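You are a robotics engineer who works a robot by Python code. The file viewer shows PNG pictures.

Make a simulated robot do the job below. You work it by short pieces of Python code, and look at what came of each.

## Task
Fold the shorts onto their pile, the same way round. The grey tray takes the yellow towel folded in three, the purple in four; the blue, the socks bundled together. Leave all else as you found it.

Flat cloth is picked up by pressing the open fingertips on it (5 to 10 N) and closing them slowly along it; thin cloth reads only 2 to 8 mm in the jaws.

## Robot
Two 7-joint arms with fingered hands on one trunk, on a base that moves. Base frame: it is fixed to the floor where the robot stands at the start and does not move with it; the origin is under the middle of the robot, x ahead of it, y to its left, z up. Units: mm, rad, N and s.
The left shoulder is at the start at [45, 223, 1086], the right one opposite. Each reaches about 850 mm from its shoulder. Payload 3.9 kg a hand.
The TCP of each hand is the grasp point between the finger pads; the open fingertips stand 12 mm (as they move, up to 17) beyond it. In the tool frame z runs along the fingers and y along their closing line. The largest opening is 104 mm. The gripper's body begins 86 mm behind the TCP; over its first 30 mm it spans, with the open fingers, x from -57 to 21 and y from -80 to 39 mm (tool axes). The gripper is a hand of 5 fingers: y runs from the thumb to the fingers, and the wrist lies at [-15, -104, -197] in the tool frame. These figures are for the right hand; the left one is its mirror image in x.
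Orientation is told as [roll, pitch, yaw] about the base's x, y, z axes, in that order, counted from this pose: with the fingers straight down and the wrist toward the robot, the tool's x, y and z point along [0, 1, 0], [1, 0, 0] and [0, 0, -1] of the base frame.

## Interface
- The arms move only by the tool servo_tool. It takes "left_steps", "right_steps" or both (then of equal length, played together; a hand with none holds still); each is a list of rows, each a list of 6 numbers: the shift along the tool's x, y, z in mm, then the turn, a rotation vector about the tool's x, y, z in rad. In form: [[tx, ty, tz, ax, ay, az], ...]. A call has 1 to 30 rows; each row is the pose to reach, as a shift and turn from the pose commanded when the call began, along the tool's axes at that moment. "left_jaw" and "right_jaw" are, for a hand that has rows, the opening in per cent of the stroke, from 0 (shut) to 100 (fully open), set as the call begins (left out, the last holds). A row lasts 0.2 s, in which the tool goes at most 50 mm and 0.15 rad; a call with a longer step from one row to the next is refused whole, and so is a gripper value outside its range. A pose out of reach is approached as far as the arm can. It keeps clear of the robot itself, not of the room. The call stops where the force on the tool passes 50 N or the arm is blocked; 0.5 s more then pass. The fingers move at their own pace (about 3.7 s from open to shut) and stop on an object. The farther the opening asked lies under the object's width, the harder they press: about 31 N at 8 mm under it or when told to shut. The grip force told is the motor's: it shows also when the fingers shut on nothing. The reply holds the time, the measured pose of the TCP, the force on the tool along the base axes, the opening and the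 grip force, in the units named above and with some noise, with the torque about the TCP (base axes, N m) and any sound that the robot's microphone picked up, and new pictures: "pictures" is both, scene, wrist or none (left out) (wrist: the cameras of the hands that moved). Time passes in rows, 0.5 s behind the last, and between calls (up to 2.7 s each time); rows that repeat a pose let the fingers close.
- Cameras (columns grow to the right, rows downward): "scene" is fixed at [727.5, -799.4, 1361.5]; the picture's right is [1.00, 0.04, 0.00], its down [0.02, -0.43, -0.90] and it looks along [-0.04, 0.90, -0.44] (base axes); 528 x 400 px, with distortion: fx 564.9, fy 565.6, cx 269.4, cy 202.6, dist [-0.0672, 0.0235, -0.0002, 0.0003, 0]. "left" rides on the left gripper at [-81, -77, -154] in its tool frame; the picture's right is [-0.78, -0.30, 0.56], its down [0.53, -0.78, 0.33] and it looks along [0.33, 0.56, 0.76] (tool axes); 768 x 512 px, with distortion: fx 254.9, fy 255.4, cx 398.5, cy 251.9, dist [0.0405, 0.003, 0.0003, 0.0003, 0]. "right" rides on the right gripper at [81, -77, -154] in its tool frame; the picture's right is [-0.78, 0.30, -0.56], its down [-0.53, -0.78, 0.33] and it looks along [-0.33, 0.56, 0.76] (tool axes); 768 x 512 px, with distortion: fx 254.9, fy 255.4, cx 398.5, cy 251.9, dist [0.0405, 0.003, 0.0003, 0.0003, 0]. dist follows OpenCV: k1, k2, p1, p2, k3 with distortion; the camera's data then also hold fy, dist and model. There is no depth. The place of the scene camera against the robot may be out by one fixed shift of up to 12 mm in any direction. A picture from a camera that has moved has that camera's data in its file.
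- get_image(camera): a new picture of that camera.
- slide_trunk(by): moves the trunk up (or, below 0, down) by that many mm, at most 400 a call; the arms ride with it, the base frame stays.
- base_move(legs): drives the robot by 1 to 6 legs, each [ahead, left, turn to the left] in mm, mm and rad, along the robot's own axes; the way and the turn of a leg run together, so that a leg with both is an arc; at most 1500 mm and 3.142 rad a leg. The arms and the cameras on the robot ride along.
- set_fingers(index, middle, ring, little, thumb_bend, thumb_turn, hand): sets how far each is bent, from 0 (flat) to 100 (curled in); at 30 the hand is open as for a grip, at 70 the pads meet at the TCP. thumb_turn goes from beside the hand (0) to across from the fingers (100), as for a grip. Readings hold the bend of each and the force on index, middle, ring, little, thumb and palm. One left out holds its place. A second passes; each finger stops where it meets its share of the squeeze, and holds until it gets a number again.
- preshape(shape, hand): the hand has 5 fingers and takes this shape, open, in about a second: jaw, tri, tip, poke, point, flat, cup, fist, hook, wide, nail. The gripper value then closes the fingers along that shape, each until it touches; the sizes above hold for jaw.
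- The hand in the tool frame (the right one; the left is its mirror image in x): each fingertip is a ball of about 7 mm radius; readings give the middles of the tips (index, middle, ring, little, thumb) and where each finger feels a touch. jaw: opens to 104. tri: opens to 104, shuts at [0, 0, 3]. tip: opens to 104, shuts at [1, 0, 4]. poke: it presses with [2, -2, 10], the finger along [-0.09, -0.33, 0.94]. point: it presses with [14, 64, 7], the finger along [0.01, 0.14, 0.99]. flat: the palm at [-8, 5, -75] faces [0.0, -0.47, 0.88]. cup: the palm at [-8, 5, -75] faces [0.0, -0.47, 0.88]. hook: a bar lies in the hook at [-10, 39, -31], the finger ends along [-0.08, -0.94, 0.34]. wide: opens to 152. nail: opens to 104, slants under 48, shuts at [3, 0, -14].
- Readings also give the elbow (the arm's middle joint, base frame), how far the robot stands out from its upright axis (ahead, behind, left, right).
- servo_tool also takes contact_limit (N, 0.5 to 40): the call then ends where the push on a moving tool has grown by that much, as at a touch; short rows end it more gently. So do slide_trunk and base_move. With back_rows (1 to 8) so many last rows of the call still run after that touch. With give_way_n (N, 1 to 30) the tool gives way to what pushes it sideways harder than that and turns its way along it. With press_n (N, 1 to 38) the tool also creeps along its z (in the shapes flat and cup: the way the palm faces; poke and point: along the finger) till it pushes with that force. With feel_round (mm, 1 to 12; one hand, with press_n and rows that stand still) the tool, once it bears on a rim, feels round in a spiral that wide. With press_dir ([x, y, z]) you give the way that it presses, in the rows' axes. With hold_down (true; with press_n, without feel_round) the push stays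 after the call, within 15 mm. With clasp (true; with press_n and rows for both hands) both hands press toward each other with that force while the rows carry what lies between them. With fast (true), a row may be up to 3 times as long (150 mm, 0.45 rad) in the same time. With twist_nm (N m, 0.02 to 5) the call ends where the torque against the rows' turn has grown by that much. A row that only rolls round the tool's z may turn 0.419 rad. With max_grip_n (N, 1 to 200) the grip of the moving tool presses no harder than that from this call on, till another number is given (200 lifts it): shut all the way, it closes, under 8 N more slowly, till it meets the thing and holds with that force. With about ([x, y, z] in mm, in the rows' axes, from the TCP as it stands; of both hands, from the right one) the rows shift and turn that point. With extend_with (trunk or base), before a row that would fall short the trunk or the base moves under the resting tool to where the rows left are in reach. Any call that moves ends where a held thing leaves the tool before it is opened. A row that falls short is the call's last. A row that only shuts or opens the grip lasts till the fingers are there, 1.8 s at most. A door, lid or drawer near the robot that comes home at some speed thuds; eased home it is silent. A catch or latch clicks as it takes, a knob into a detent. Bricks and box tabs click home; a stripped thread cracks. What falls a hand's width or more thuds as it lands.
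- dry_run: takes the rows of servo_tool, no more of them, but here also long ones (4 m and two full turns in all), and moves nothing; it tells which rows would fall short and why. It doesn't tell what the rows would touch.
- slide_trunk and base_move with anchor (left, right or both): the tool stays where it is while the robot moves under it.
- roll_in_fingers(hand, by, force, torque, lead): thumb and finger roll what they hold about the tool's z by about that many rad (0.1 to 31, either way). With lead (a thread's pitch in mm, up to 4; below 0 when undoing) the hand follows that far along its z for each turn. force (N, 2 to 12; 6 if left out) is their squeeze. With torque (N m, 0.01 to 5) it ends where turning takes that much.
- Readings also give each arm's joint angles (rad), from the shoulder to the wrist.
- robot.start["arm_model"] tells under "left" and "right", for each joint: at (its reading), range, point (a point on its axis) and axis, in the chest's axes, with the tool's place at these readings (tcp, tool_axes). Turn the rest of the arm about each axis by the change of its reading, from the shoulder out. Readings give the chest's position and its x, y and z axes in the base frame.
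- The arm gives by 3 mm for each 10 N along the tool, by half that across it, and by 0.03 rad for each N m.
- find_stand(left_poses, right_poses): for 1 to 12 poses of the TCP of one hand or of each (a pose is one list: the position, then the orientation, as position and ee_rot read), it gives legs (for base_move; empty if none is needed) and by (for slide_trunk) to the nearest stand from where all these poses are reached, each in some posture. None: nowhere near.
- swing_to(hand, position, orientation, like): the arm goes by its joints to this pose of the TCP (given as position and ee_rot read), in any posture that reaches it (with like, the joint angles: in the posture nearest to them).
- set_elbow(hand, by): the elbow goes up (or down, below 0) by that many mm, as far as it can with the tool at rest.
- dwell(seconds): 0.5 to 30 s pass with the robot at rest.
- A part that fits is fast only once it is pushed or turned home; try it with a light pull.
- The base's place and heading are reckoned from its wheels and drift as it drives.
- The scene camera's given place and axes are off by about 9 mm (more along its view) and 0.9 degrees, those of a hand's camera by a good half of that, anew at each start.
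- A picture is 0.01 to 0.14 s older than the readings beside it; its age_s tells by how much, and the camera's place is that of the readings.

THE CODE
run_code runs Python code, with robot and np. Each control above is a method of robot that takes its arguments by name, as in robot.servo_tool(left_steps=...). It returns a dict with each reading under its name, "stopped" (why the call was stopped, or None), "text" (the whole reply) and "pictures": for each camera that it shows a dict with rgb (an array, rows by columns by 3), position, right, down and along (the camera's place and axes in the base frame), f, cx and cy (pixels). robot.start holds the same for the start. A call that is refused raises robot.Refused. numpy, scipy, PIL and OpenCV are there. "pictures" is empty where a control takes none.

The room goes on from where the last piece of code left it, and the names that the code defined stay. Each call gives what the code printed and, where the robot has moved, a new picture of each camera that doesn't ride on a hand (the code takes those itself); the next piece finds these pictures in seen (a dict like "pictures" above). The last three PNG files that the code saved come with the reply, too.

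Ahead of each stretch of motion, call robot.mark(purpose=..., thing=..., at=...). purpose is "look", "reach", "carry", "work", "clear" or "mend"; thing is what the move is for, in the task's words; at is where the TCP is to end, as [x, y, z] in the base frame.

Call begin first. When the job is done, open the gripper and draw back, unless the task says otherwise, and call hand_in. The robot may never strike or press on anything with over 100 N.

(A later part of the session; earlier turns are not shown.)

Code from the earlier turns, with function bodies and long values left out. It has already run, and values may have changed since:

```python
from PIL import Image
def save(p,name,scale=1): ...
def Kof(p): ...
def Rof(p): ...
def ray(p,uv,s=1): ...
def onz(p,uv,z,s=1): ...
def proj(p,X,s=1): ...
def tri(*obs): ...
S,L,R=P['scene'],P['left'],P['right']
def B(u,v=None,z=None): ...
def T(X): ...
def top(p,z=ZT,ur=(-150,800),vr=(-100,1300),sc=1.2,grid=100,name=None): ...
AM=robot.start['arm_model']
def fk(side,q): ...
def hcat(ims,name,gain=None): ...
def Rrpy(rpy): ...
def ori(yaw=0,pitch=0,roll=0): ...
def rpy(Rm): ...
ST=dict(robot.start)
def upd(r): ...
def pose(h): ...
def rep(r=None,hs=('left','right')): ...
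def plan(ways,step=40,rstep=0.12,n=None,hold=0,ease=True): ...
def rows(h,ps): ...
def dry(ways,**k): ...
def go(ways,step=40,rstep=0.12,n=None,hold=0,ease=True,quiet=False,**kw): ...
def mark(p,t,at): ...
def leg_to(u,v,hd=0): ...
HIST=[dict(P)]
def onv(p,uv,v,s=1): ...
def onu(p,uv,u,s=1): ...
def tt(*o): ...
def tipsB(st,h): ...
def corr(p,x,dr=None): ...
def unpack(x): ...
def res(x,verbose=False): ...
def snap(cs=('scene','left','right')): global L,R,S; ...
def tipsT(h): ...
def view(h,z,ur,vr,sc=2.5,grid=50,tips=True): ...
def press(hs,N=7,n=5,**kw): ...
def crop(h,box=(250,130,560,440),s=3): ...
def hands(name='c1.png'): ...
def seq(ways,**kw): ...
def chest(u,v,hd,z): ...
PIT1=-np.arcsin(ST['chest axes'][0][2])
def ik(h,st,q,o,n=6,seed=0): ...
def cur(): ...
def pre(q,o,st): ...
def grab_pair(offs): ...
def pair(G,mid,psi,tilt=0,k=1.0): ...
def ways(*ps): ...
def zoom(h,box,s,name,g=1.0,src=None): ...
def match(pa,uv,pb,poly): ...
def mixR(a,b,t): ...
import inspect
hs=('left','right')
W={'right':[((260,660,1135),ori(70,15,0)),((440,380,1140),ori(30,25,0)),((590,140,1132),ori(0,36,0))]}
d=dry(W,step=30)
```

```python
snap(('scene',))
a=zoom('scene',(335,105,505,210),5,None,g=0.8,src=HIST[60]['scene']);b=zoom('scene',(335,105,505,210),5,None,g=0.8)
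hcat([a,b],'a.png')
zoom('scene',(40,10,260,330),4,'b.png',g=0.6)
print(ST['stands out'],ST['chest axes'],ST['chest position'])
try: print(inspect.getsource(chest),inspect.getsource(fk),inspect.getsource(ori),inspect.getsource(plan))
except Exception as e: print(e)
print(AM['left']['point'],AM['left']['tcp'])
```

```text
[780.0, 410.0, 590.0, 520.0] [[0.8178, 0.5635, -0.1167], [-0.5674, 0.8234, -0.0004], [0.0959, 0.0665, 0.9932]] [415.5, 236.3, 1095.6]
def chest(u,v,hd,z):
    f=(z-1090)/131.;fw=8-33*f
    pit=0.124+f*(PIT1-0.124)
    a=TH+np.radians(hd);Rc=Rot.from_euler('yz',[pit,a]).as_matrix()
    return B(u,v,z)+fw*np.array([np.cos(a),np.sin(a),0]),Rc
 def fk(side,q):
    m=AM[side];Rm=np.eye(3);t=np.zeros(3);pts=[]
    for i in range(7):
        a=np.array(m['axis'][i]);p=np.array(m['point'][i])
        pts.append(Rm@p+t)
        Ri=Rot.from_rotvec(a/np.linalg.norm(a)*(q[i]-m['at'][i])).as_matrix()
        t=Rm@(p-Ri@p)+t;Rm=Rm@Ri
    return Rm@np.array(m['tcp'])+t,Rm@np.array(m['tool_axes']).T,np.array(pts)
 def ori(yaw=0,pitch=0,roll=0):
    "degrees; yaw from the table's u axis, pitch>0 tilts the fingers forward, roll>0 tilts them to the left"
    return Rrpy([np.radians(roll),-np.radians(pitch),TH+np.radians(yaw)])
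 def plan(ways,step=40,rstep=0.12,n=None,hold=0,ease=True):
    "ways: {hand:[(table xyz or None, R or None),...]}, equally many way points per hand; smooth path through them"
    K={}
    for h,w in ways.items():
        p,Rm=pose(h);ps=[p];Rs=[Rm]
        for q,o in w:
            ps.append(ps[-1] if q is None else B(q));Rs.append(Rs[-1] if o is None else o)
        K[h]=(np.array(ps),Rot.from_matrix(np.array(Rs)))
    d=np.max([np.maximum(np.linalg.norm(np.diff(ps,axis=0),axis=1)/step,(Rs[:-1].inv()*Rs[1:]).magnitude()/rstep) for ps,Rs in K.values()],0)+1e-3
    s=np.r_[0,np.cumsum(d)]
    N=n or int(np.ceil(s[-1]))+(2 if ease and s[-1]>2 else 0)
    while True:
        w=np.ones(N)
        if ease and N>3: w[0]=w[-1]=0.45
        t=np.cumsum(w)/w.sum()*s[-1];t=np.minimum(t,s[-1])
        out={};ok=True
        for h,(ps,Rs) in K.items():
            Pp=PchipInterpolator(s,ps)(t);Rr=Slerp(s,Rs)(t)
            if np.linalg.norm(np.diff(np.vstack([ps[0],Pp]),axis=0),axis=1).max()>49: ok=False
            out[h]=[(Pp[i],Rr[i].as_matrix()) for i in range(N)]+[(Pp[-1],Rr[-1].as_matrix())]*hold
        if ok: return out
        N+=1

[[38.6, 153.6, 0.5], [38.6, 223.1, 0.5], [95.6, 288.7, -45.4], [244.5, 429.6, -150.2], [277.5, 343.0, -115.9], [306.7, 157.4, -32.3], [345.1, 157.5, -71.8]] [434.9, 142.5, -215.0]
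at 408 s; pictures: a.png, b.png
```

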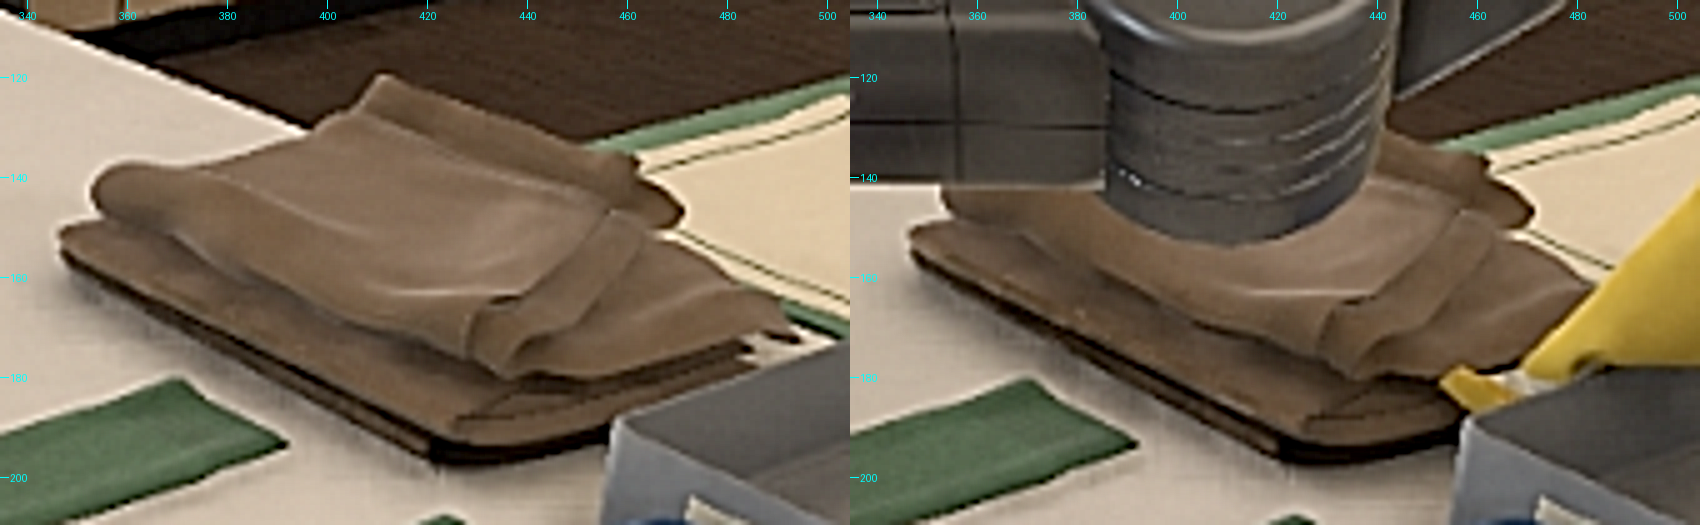

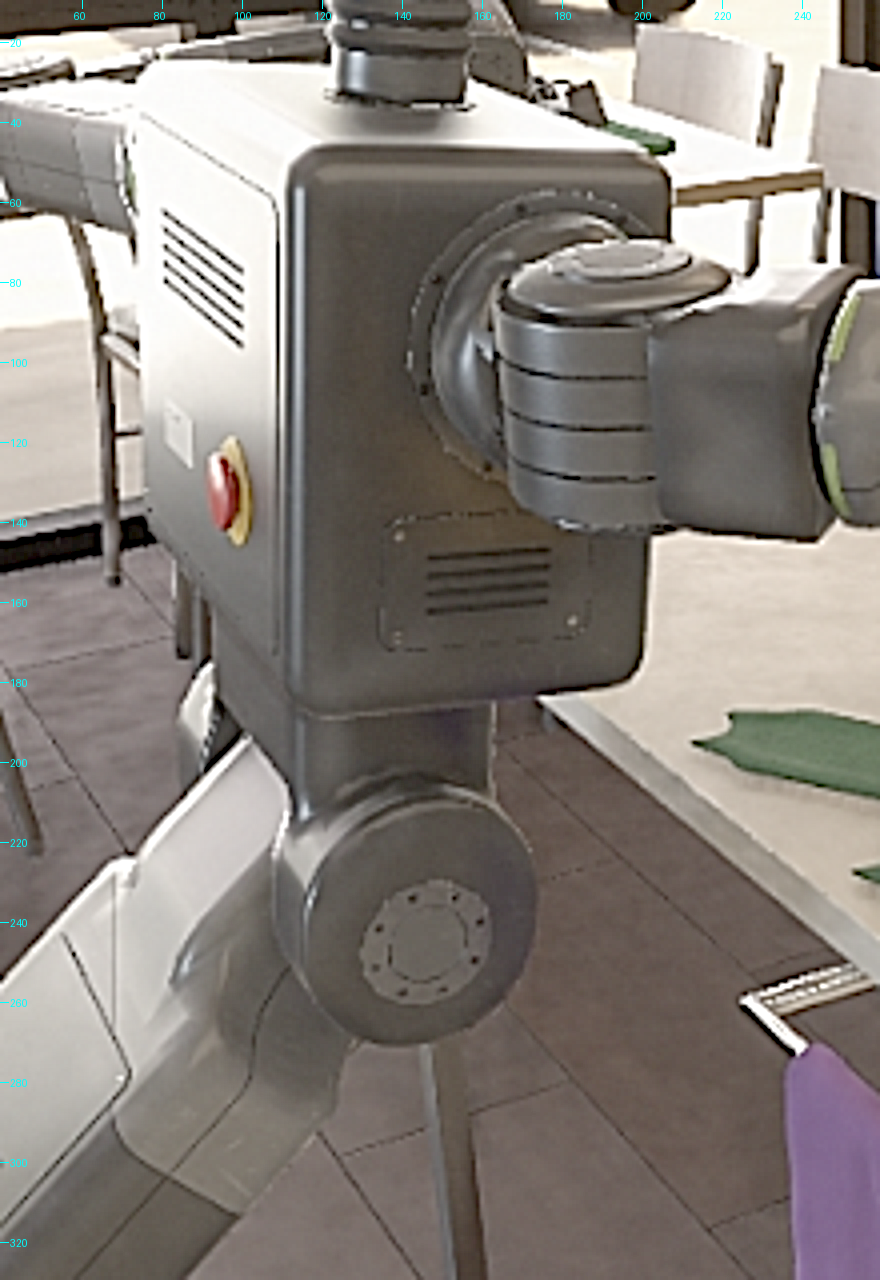

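```python
for v in (417,):
    for uv in [(114,188),(200,180),(206,50),(115,46)]: print('chest',uv,onv(S,uv,v).round())
for v in (420,450,480):
    print('waist',v,[onv(S,uv,v).round() for uv in [(146,245),(174,240),(146,271),(146,211)]])
print(PIT1)
from scipy.optimize import minimize
def elbowbend(h,st,q,o):
    c,Rc=chest(*st);sg=1 if h=='left' else -1
    sh=c+Rc@np.array([38.6,sg*223.1,0.5]);w=B(q)+o@np.array([sg*15,-104,-197]);return np.linalg.norm(w-sh)
for st in [(-150,480,-40,1095),(-130,480,-40,1095),(-130,450,-35,1095),(-120,500,-45,1095),(-150,400,-35,1095),(-150,350,-30,1095)]:
    print(st,[round(elbowbend(h,st,q,o)) for h,q,o in [('left',(637,85,925),ori(-80,45,15)),('right',(453,85,925),ori(-65,45,15)),('left',(637,183,822),ori(-80,15,15)),('right',(453,183,822),ori(-65,15,15))]])
print(round(elbowbend('left',(-479,849,0.2,1095),(282,925,820),ori(-10,0,0))))
```

```text
chest (114, 188) [-257.  417.  954.]
chest (200, 180) [-97. 417. 931.]
chest (206, 50) [ -74.  417. 1166.]
chest (115, 46) [-229.  417. 1188.]
waist 420 [array([-211.,  420.,  826.]), array([-155.,  420.,  820.]), array([-216.,  420.,  771.]), array([-204.,  420.,  894.])]
waist 450 [array([-201.,  450.,  808.]), array([-144.,  450.,  801.]), array([-206.,  450.,  751.]), array([-194.,  450.,  878.])]
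waist 480 [array([-191.,  480.,  789.]), array([-132.,  480.,  783.]), array([-197.,  480.,  731.]), array([-184.,  480.,  862.])]
0.012600333419820729
(-150, 480, -40, 1095) [641, 577, 632, 601]
(-130, 480, -40, 1095) [624, 557, 614, 581]
(-130, 450, -35, 1095) [627, 539, 619, 566]
(-120, 500, -45, 1095) [609, 567, 598, 589]
(-150, 400, -35, 1095) [621, 561, 616, 592]
(-150, 350, -30, 1095) [619, 551, 616, 586]
632
at 408 s; pictures: none, as the robot has not moved
```

```python
mark('mend','yellow towel',(30,770,1260))
W={'right':[((500,200,1240),ori(5,42,0)),((400,330,1275),ori(15,45,0)),((330,490,1265),ori(20,45,0))],
   'left':[((200,1040,960),ori(0,10,0)),((230,950,1010),ori(-30,25,0)),((270,800,1040),ori(-55,40,0))]}
d=dry(W,step=30)
if 'every row' in d['text']:
    go(W,step=34)
    r=upd(robot.base_move(legs=[leg_to(-474,853,0)]));rep(r,hs)
    robot.dwell(seconds=1.0)
    snap()
    hcat([Image.fromarray(L['rgb']),Image.fromarray(R['rgb'])],'b.png')
    zoom('scene',(80,0,300,220),5,'a.png',g=0.8)
```

```text
19 rows: every row is in reach
right T [ 331.3  492.1 1266.4] yaw/pitch/roll [19.8 44.9 -0.2] F [ 0.1 -0.2 -0.3] gap 0.0 grip 13.0 ff [0.1, 0.0, 0.0, 0.0, 0.0, 0.0] elb [ 117.  146. 1177.]
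left T [ 270.   801.3 1040. ] yaw/pitch/roll [-54.7  40.    0. ] F [0.8 0.1 0.5] gap 42.5 grip 0.1 ff [0.1, 0.0, 0.0, 0.0, 0.1, 0.1] elb [-104. 1120. 1093.]
t 411.8 base [-175.  571.] 0.0 chest [-165.  571. 1095.] [-211.0, 180.0]
left T [ -33.1 1082.  1040. ] yaw/pitch/roll [-54.8  40.1   0. ] F [ 1.  -0.5  0.7] gap 42.5 grip 0.1 ff [0.1, 0.0, 0.1, 0.1, 0.0, 0.1] elb [-405. 1402. 1093.]
right T [  28.2  773.4 1266.5] yaw/pitch/roll [19.7 44.9 -0.2] F [-0.1 -0.3 -0.3] gap 0.0 grip 12.8 ff [0.1, 0.1, 0.0, 0.0, 0.1, 0.0] elb [-185.  427. 1177.]
t 415.0 base [-473.  855.] -0.5 chest [-469.  853. 1095.] [-211.0, 180.0]
at 417 s; pictures: scene, b.png, a.png
```

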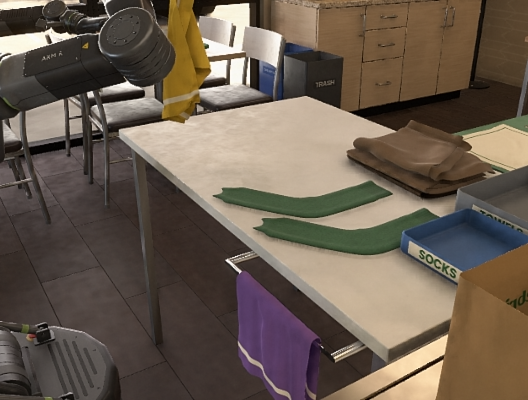

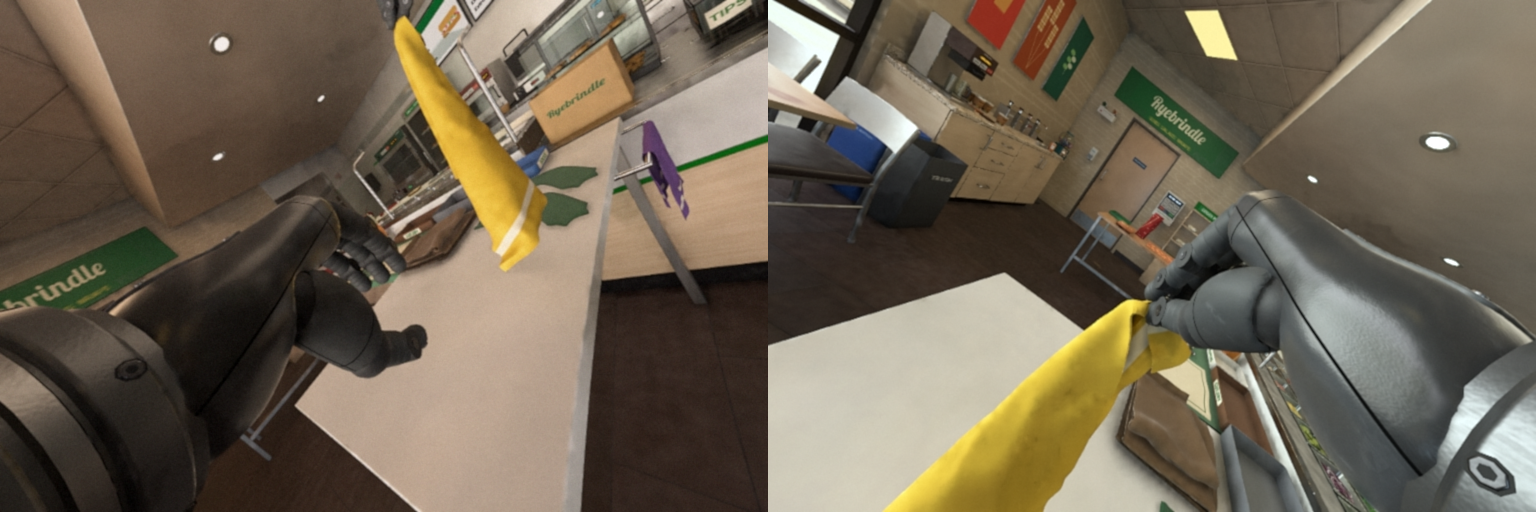

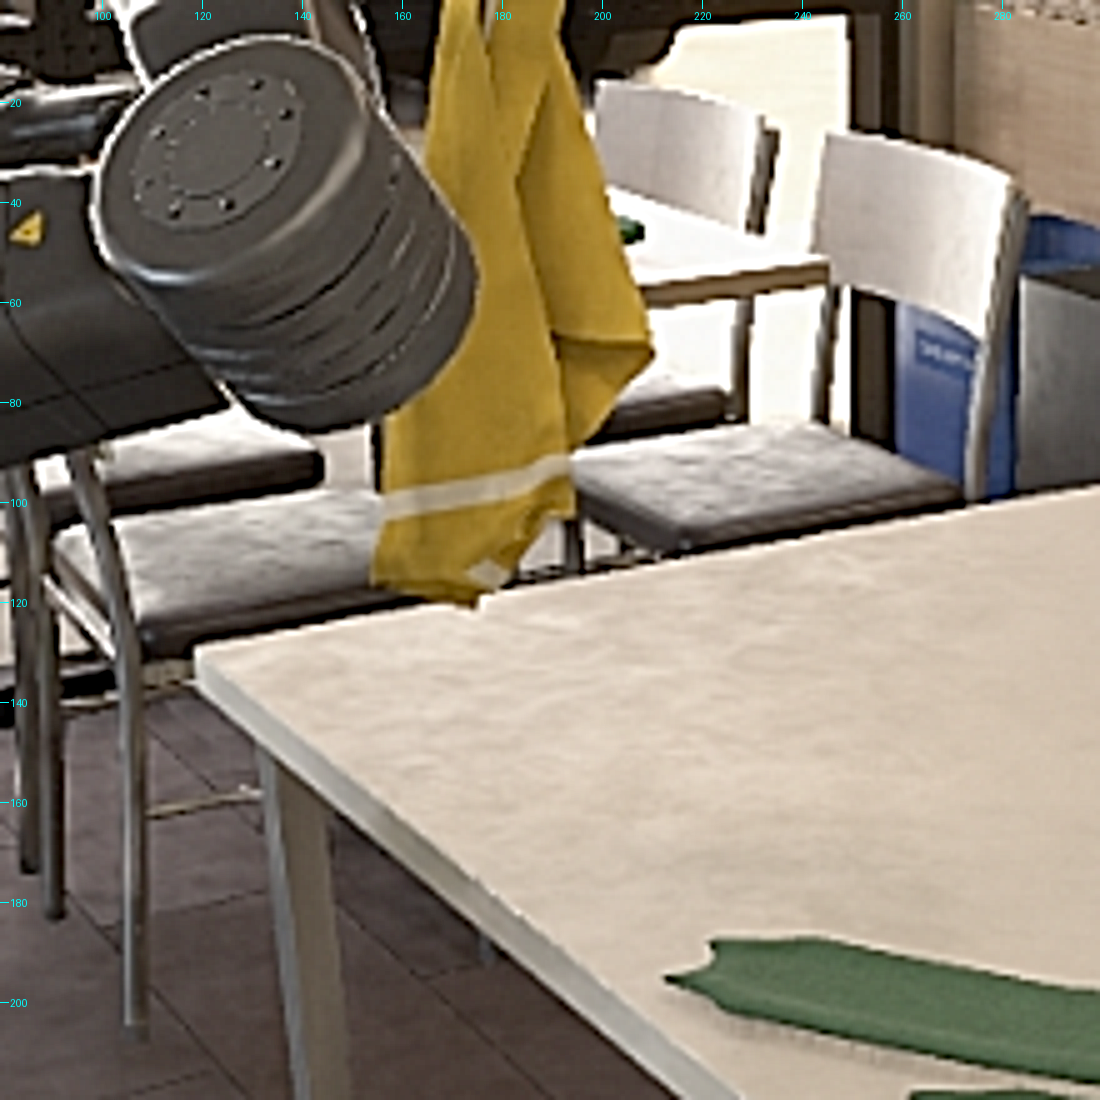

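```python
mark('mend','yellow towel',(-20,920,930))
W={'right':[((0,780,1280),ori(60,42,0)),((-20,780,1290),ori(105,40,0))],
   'left':[((-25,1010,990),ori(-30,20,-40)),((-20,930,930),ori(0,0,-85))]}
d=dry(W,step=30)
if 'every row' in d['text']:
    go(W,step=30,rstep=0.10,left_jaw=70,hold=2)
    robot.dwell(seconds=1.5)
    snap()
    hcat([Image.fromarray(L['rgb']),Image.fromarray(R['rgb'])],'b.png')
    zoom('scene',(80,0,300,220),5,'a.png',g=0.8)
```

```text
16 rows: every row is in reach
right T [ -19.9  778.8 1289.7] yaw/pitch/roll [105.   40.2   0. ] F [-0.4  0.1 -0.5] gap 0.0 grip 13.2 ff [0.0, 0.0, 0.0, 0.1, 0.0, 0.1] elb [-130.  507. 1139.]
left T [-19.2 928.7 929.5] yaw/pitch/roll [  0.1  -0.1 -84.9] F [ 1.  -0.5  0.9] gap 71.6 grip 0.0 ff [0.0, 0.0, 0.0, 0.0, 0.0, 0.0] elb [-319. 1357.  965.]
t 422.5 base [-473.  855.] -0.5 chest [-467.  852. 1095.] [-211.0, 180.0]
at 424 s; pictures: scene, b.png, a.png
```

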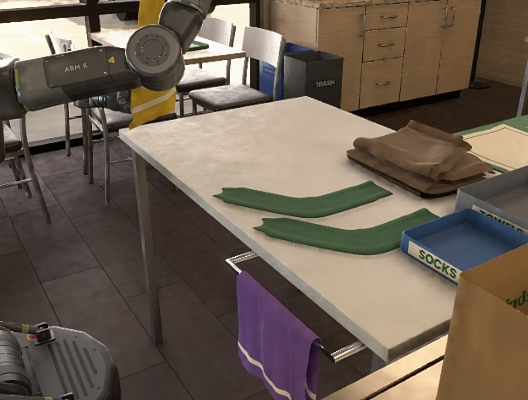

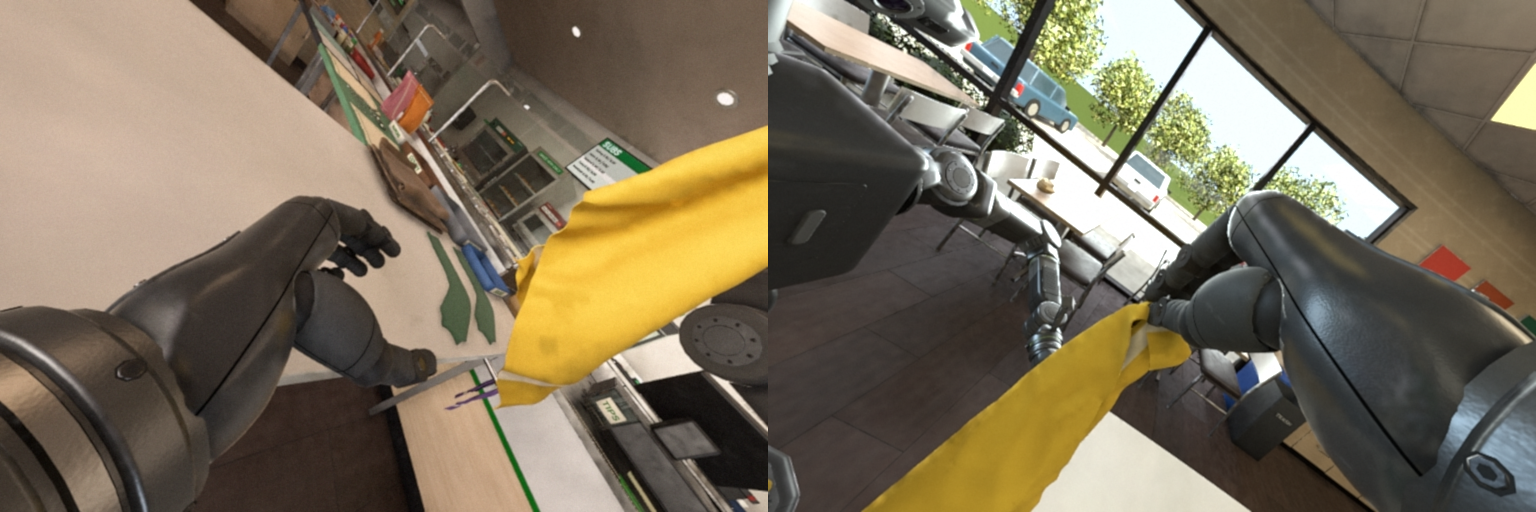

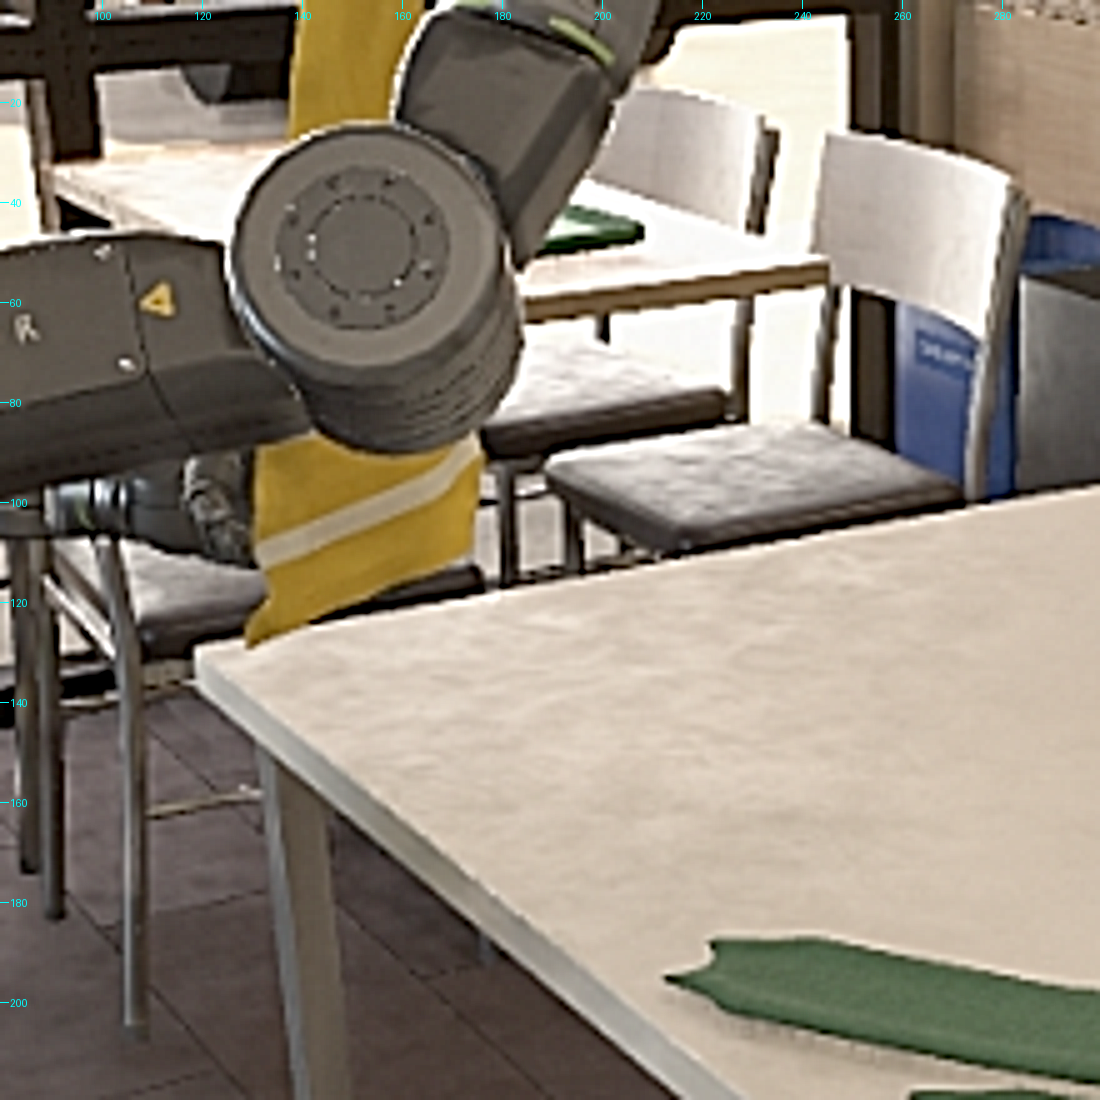

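```python
ims=[]
for i in range(3):
    snap(('scene','left'))
    ims.append(np.hstack([np.asarray(zoom('left',(460,220,640,430),3,None)),np.asarray(zoom('scene',(110,70,200,140),9,None)) ]))
Image.fromarray(np.vstack(ims)).save('a.png')
print(tt((L,(500,406),1),(S,(129,128),1)),tt((L,(498,375),1),(S,(131,110),1)))
print(match(S,(150,121),L,[(500,406),(535,404),(550,390)]))
```

```text
(array([-97. , 812. , 914.9]), [2.9, 2.9]) (array([-76.3, 854. , 943. ]), [5.8, 5.8])
(array([-87.6, 721.7, 947. ]), [16.6, 16.6])
at 424 s; pictures: a.png
```

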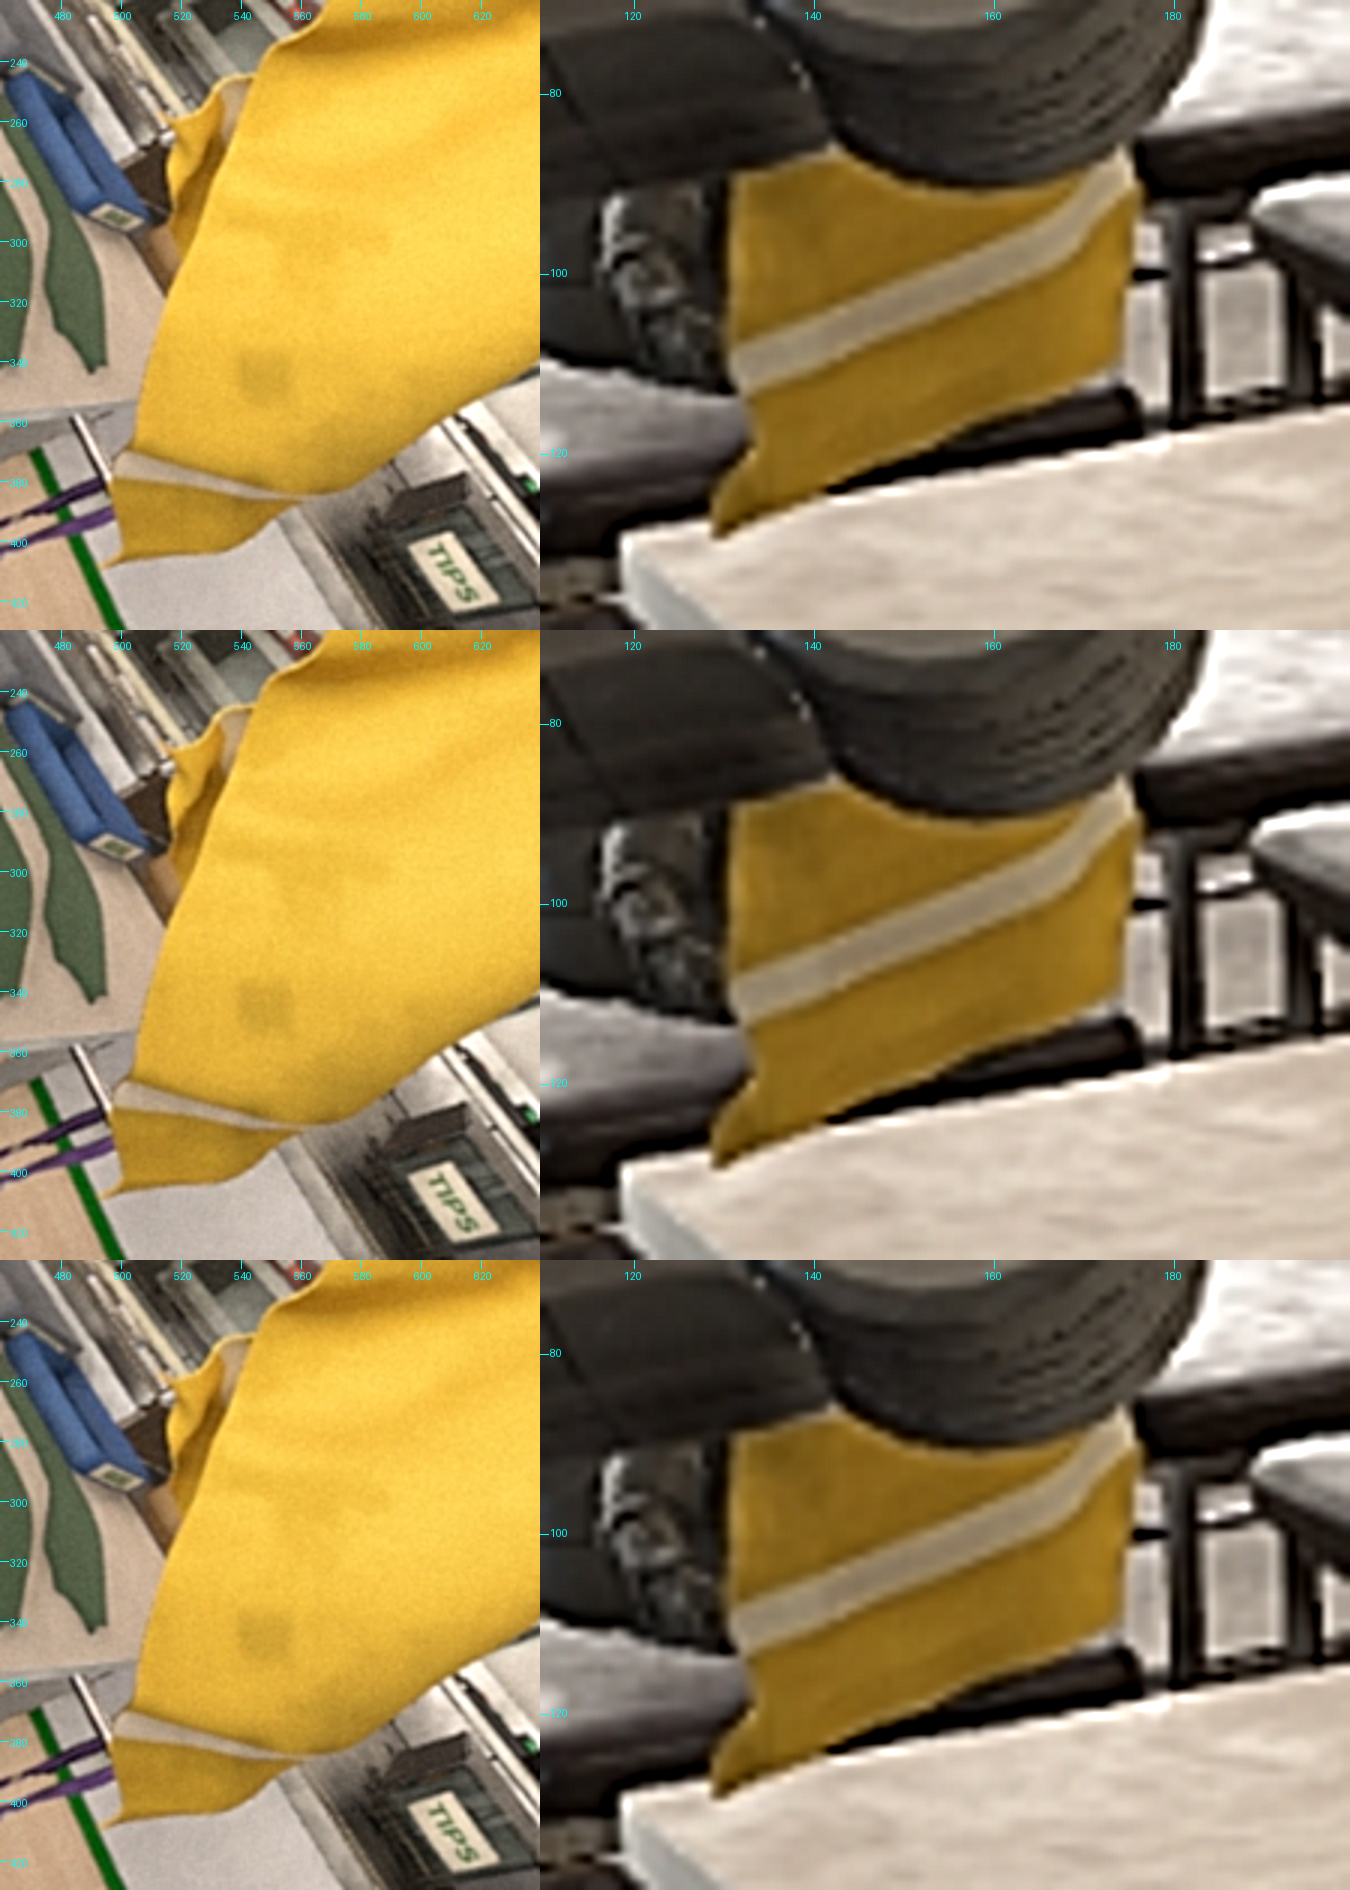

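```python
print(tt((L,(494,408),1),(S,(128.5,129),1)))
for nm,uv in [('C',(494,408)),('edge1',(500,403)),('stripe lo',(496,378)),('stripe hi',(502,369)),('edge2',(512,325)),('edge3',(535,275)),('hem1',(515,404)),('hem2',(536,402)),('stripe mid',(540,383))]:
    print(nm,[onv(L,uv,v).round() for v in (850,830,810,790,770)])
for uv in [(128.5,129),(133,118),(131,112)]: print(uv,[onv(S,uv,v).round() for v in (830,810,790,770,750)])
print(T(L['position']))
```

```text
(array([-96.8, 817. , 911. ]), [2.8, 2.8])
C [array([-99., 850., 924.]), array([-99., 830., 915.]), array([-99., 810., 907.]), array([-100.,  790.,  898.]), array([-100.,  770.,  890.])]
edge1 [array([-98., 850., 930.]), array([-98., 830., 922.]), array([-98., 810., 914.]), array([-98., 790., 906.]), array([-98., 770., 898.])]
stripe lo [array([-82., 850., 936.]), array([-81., 830., 928.]), array([-79., 810., 921.]), array([-78., 790., 914.]), array([-76., 770., 906.])]
stripe hi [array([-78., 850., 944.]), array([-76., 830., 937.]), array([-75., 810., 930.]), array([-73., 790., 923.]), array([-71., 770., 917.])]
edge2 [array([-53., 850., 968.]), array([-49., 830., 963.]), array([-45., 810., 959.]), array([-41., 790., 954.]), array([-37., 770., 950.])]
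edge3 [array([ -28.,  850., 1004.]), array([ -21.,  830., 1002.]), array([ -15.,  810., 1001.]), array([  -9.,  790., 1000.]), array([ -3., 770., 998.])]
hem1 [array([-101.,  850.,  940.]), array([-102.,  830.,  933.]), array([-102.,  810.,  926.]), array([-102.,  790.,  919.]), array([-102.,  770.,  912.])]
hem2 [array([-104.,  850.,  955.]), array([-105.,  830.,  949.]), array([-105.,  810.,  943.]), array([-106.,  790.,  937.]), array([-106.,  770.,  932.])]
stripe mid [array([-95., 850., 964.]), array([-94., 830., 959.]), array([-94., 810., 954.]), array([-94., 790., 949.]), array([-94., 770., 944.])]
(128.5, 129) [array([-90., 830., 907.]), array([-96., 810., 914.]), array([-103.,  790.,  921.]), array([-109.,  770.,  928.]), array([-115.,  750.,  935.])]
(133, 118) [array([-76., 830., 933.]), array([-83., 810., 939.]), array([-89., 790., 946.]), array([-96., 770., 953.]), array([-102.,  750.,  959.])]
(131, 112) [array([-79., 830., 948.]), array([-86., 810., 955.]), array([-93., 790., 961.]), array([-99., 770., 968.]), array([-106.,  750.,  974.])]
[ -97.933 1073.496 1018.426]
at 424 s; pictures: none, as the robot has not moved
```

```python
mark('mend','yellow towel',(-89,812,932))
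o=ori(-20,0,-95)
W={'left':[((-62,885,926),o),((-88,812,932),o)]}
d=dry(W,step=20)
if 'every row' in d['text']:
    go(W,step=20,left_jaw=55)
    snap(('scene','left'))
    hcat([zoom('left',(300,180,520,400),4,None,g=0.9),zoom('scene',(100,70,200,150),10,None,g=0.8)],'a.png')
```

```text
10 rows: every row is in reach
left T [-88.6 812.6 932.3] yaw/pitch/roll [-20.1  -0.  -95.1] F [ 0.7 -0.5  0.8] gap 56.9 grip 0.0 ff [0.0, 0.0, 0.0, 0.1, 0.1, 0.1] elb [-286. 1285.  882.]
t 427.2 base [-473.  855.] -0.5 chest [-467.  851. 1094.] [-211.0, 180.0]
at 427 s; pictures: scene, a.png
```

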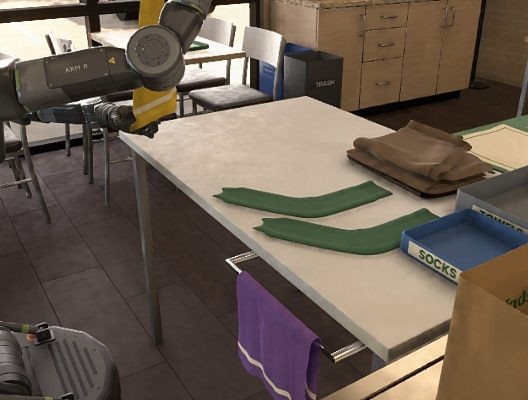

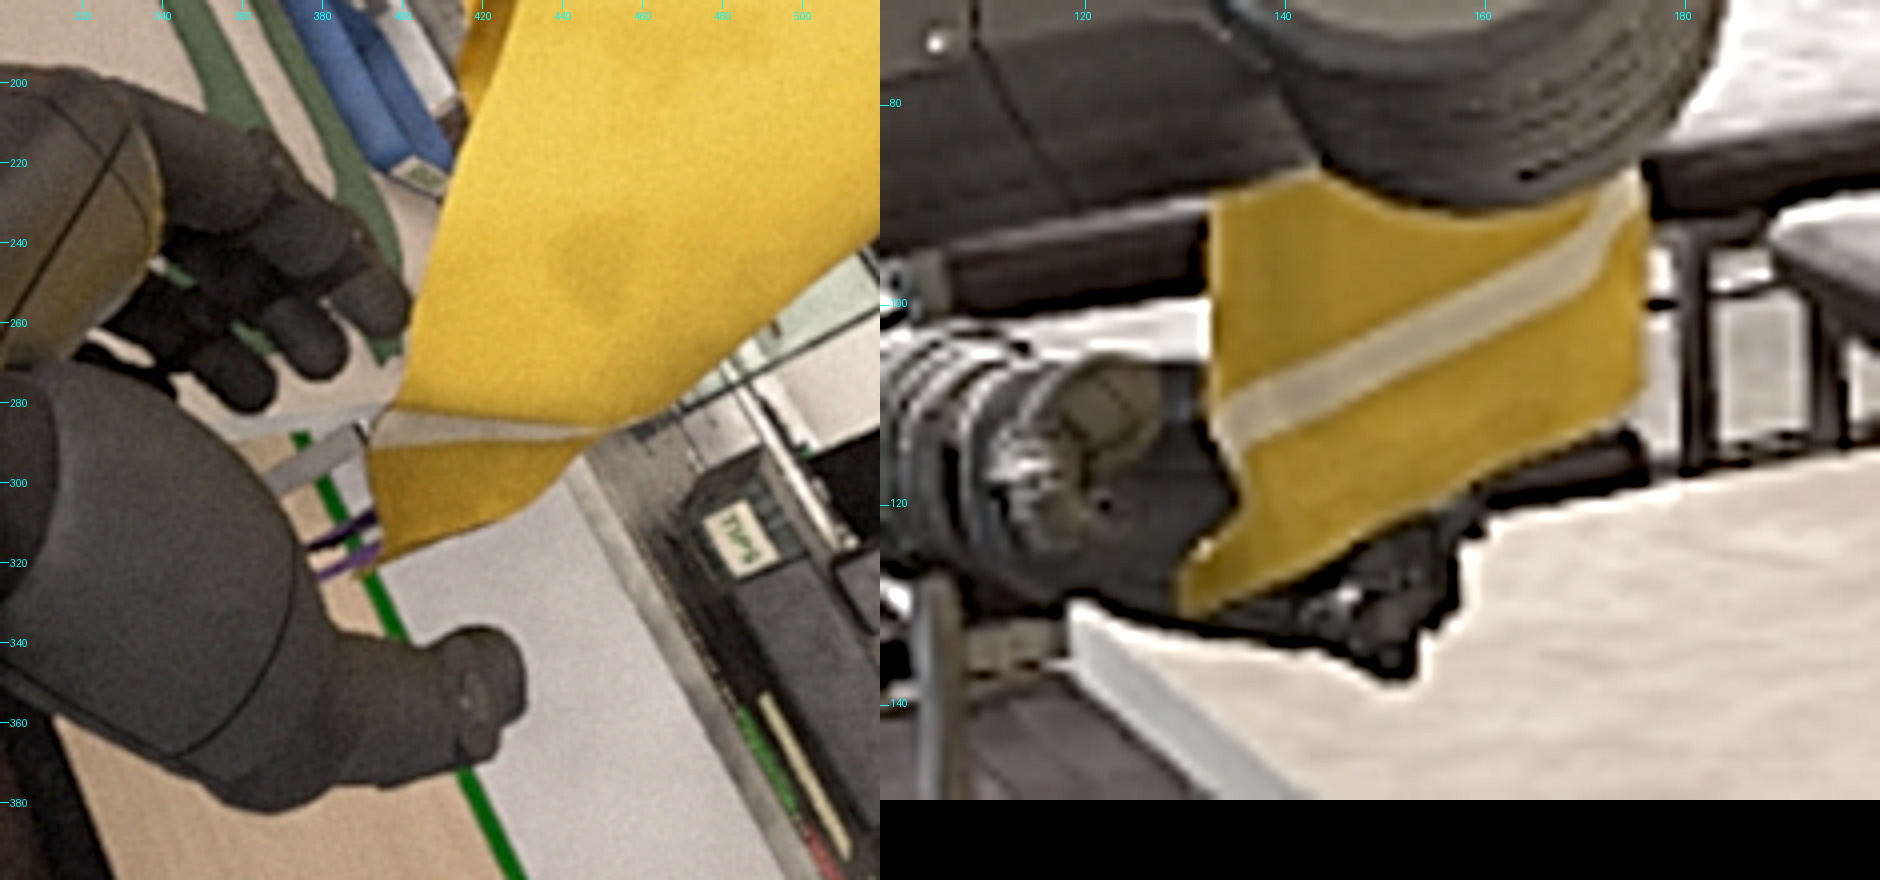

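```python
L0=HIST[-2]['left']
p,Rm=pose('left')
for nm,a,b in [('C',(494,408),(388,323)),('slo',(496,378),(391,292)),('shi',(502,369),(398,281)),('hem2',(536,402),(432,305))]:
    X,e=tt((L0,a,1),(L,b,1));print(nm,X,e,'tool',(Rm.T@(B(X)-p)).round())
```

```text
C [-99.  766.9 889.4] [1.1, 1.1] tool [47.  6. 43.]
slo [-76.7 776.7 909.5] [0.7, 0.7] tool [25. 23. 28.]
shi [-72.  780.8 921.2] [0.9, 0.9] tool [13. 26. 23.]
hem2 [-104.4  852.7  956.8] [1.4, 1.4] tool [-27. -29. -30.]
at 427 s; pictures: none, as the robot has not moved
```

```python
X,e=tt((L,(388,323),1),(S,(129.7,130.5),1));print(X,e,(Rm.T@(B(X)-p)).round())
tp=tipsT('left');print(tp.round(),proj(S,B(tp)).round(1),proj(L,B(tp)).round(1))
for nm,uv in [('C',(388,323)),('slo',(391,292)),('shi',(398,281)),('e',(402,258))]:
    print(nm,[(Rm.T@(B(onv(L,uv,v))-p)).round() for v in (840,820,800,780)])
```

```text
[-97.6 806.6 910.3] [2.9, 2.9] [23. -6.  7.]
[[ -55.  797.  938.]
 [ -56.  796.  922.]
 [ -56.  797.  905.]
 [ -50.  808.  888.]
 [-123.  822.  933.]] [[145.8 118.3]
 [146.  124.7]
 [146.9 131.3]
 [148.1 136.3]
 [115.3 122.2]] [[397.6 253.9]
 [382.5 264.7]
 [366.  273.9]
 [339.6 277.7]
 [423.3 343.7]]
C [array([  6., -22., -22.]), array([ 17., -14.,  -4.]), array([28., -6., 13.]), array([39.,  1., 31.])]
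slo [array([ -5.,  -7., -26.]), array([ 4.,  3., -9.]), array([14., 12.,  8.]), array([23., 22., 25.])]
shi [array([-13.,  -4., -27.]), array([ -4.,   7., -10.]), array([ 4., 17.,  7.]), array([13., 27., 24.])]
e [array([-22.,   7., -30.]), array([-15.,  19., -13.]), array([-8., 30.,  3.]), array([-1., 42., 20.])]
at 427 s; pictures: none, as the robot has not moved
```

```python
L1=L
r=upd(robot.servo_tool(left_steps=[[2,3,10,0,0,0],[4,6,21,0,0,0],[5,8,30,0,0,0]]));rep(r,('left',))
snap(('scene','left'))
hcat([zoom('left',(300,180,520,400),4,None,g=0.9),zoom('scene',(100,70,200,150),10,None,g=0.8)],'a.png')
p,Rm=pose('left');tp=tipsT('left');print(proj(S,B(tp)).round(1),proj(L,B(tp)).round(1))
```

```text
left T [-91.5 780.6 929.5] yaw/pitch/roll [-20.1  -0.  -95.1] F [ 0.8 -0.4  0.8] gap 56.9 grip 0.1 ff [0.0, 0.0, 0.0, 0.0, 0.0, 0.0] elb [-264. 1268.  882.]
t 428.2 base [-473.  855.] -0.5 chest [-467.  851. 1094.] [-211.0, 180.0]
[[149.7 123.2]
 [149.9 129.8]
 [150.8 136.5]
 [151.9 141.5]
 [118.6 127.2]] [[397.7 254.1]
 [382.6 264.9]
 [366.1 274.1]
 [339.7 277.8]
 [423.4 344. ]]
at 428 s; pictures: scene, a.png
```

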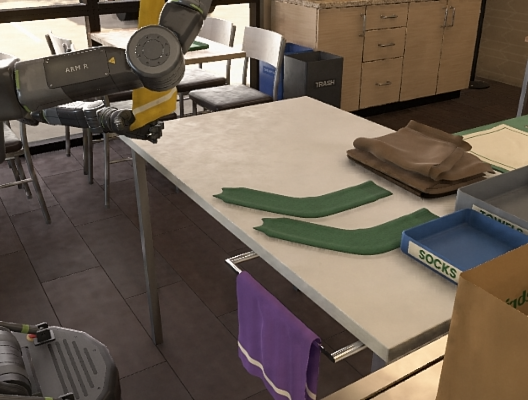

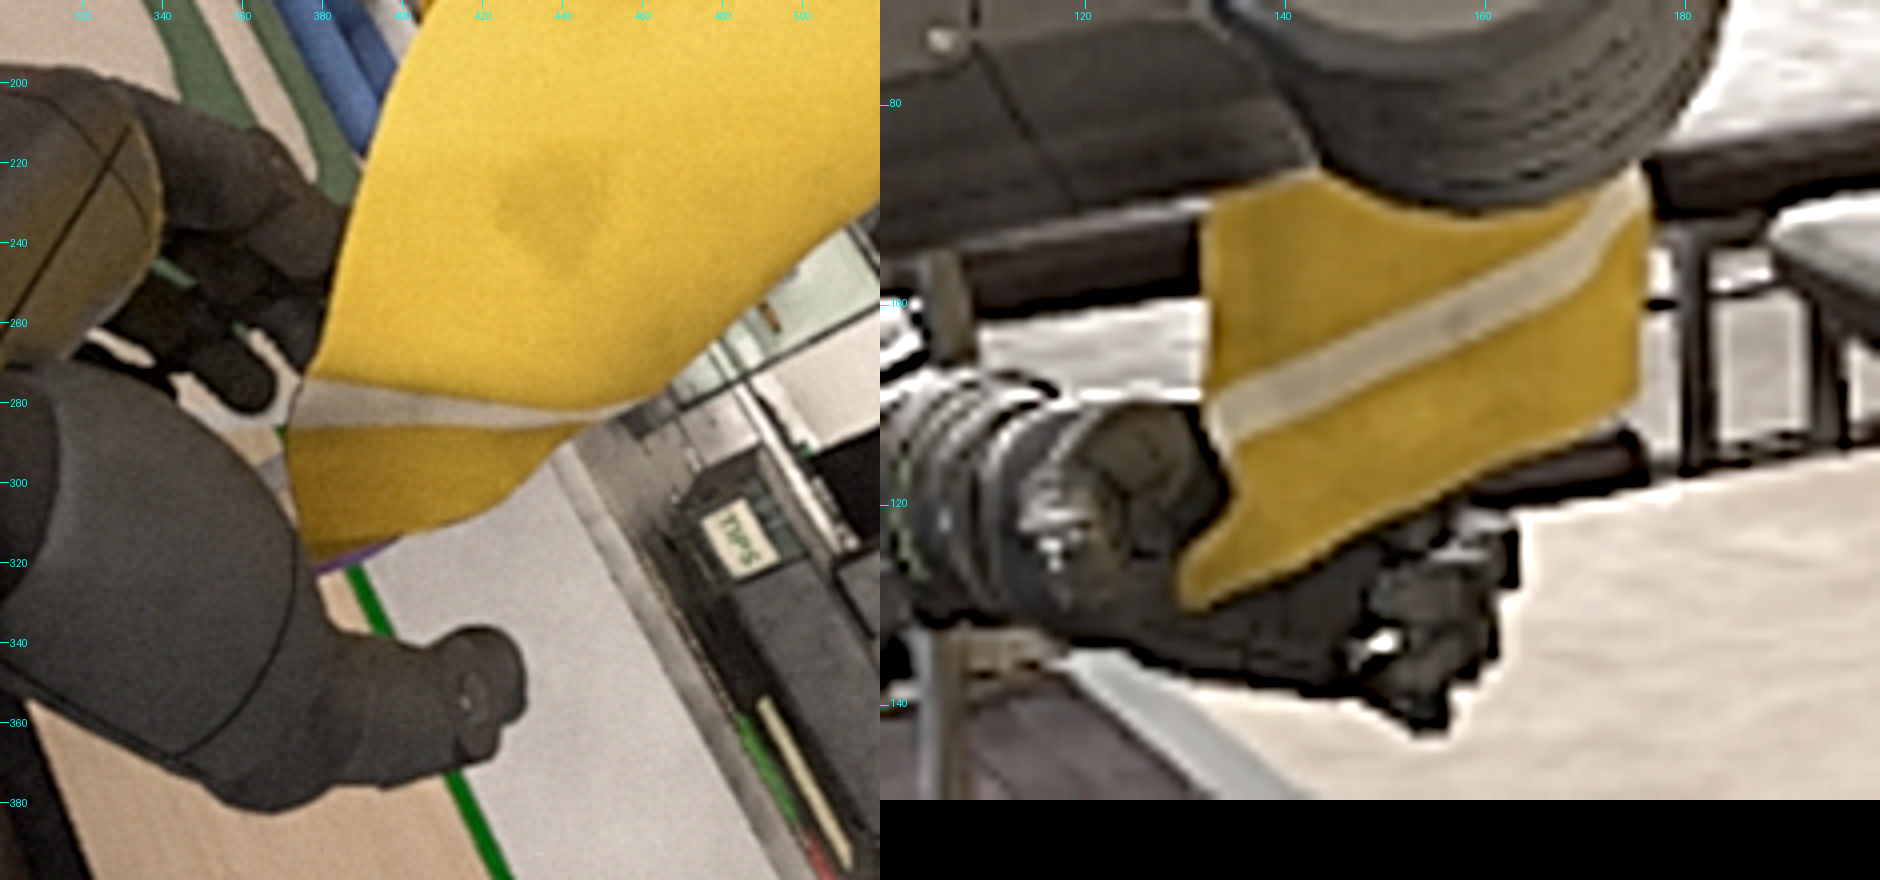

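```python
r=upd(robot.servo_tool(left_steps=[[-4,2,0,0,0,0]]*11,left_jaw=0,max_grip_n=13));rep(r,('left',))
snap(('scene','left'))
hcat([zoom('left',(300,180,520,400),4,None,g=0.9),zoom('scene',(100,70,200,150),10,None,g=0.8)],'a.png')
print(ST['left_fingertips'])
```

```text
left T [-89.3 780.3 933.4] yaw/pitch/roll [-20.1  -0.  -95.1] F [ 0.5 -0.5  1. ] gap 0.0 grip 12.6 ff [0.0, 0.0, 0.1, 0.0, 0.1, 0.1] elb [-260. 1268.  885.]
t 430.9 base [-473.  855.] -0.5 chest [-467.  851. 1094.] [-211.0, 180.0]
[[-6.1, 3.5, 3.7], [11.5, 0.6, 5.3], [27.5, 0.0, 0.1], [42.9, 1.8, -12.1], [-0.7, -10.8, 3.9]]
at 432 s; pictures: scene, a.png
```

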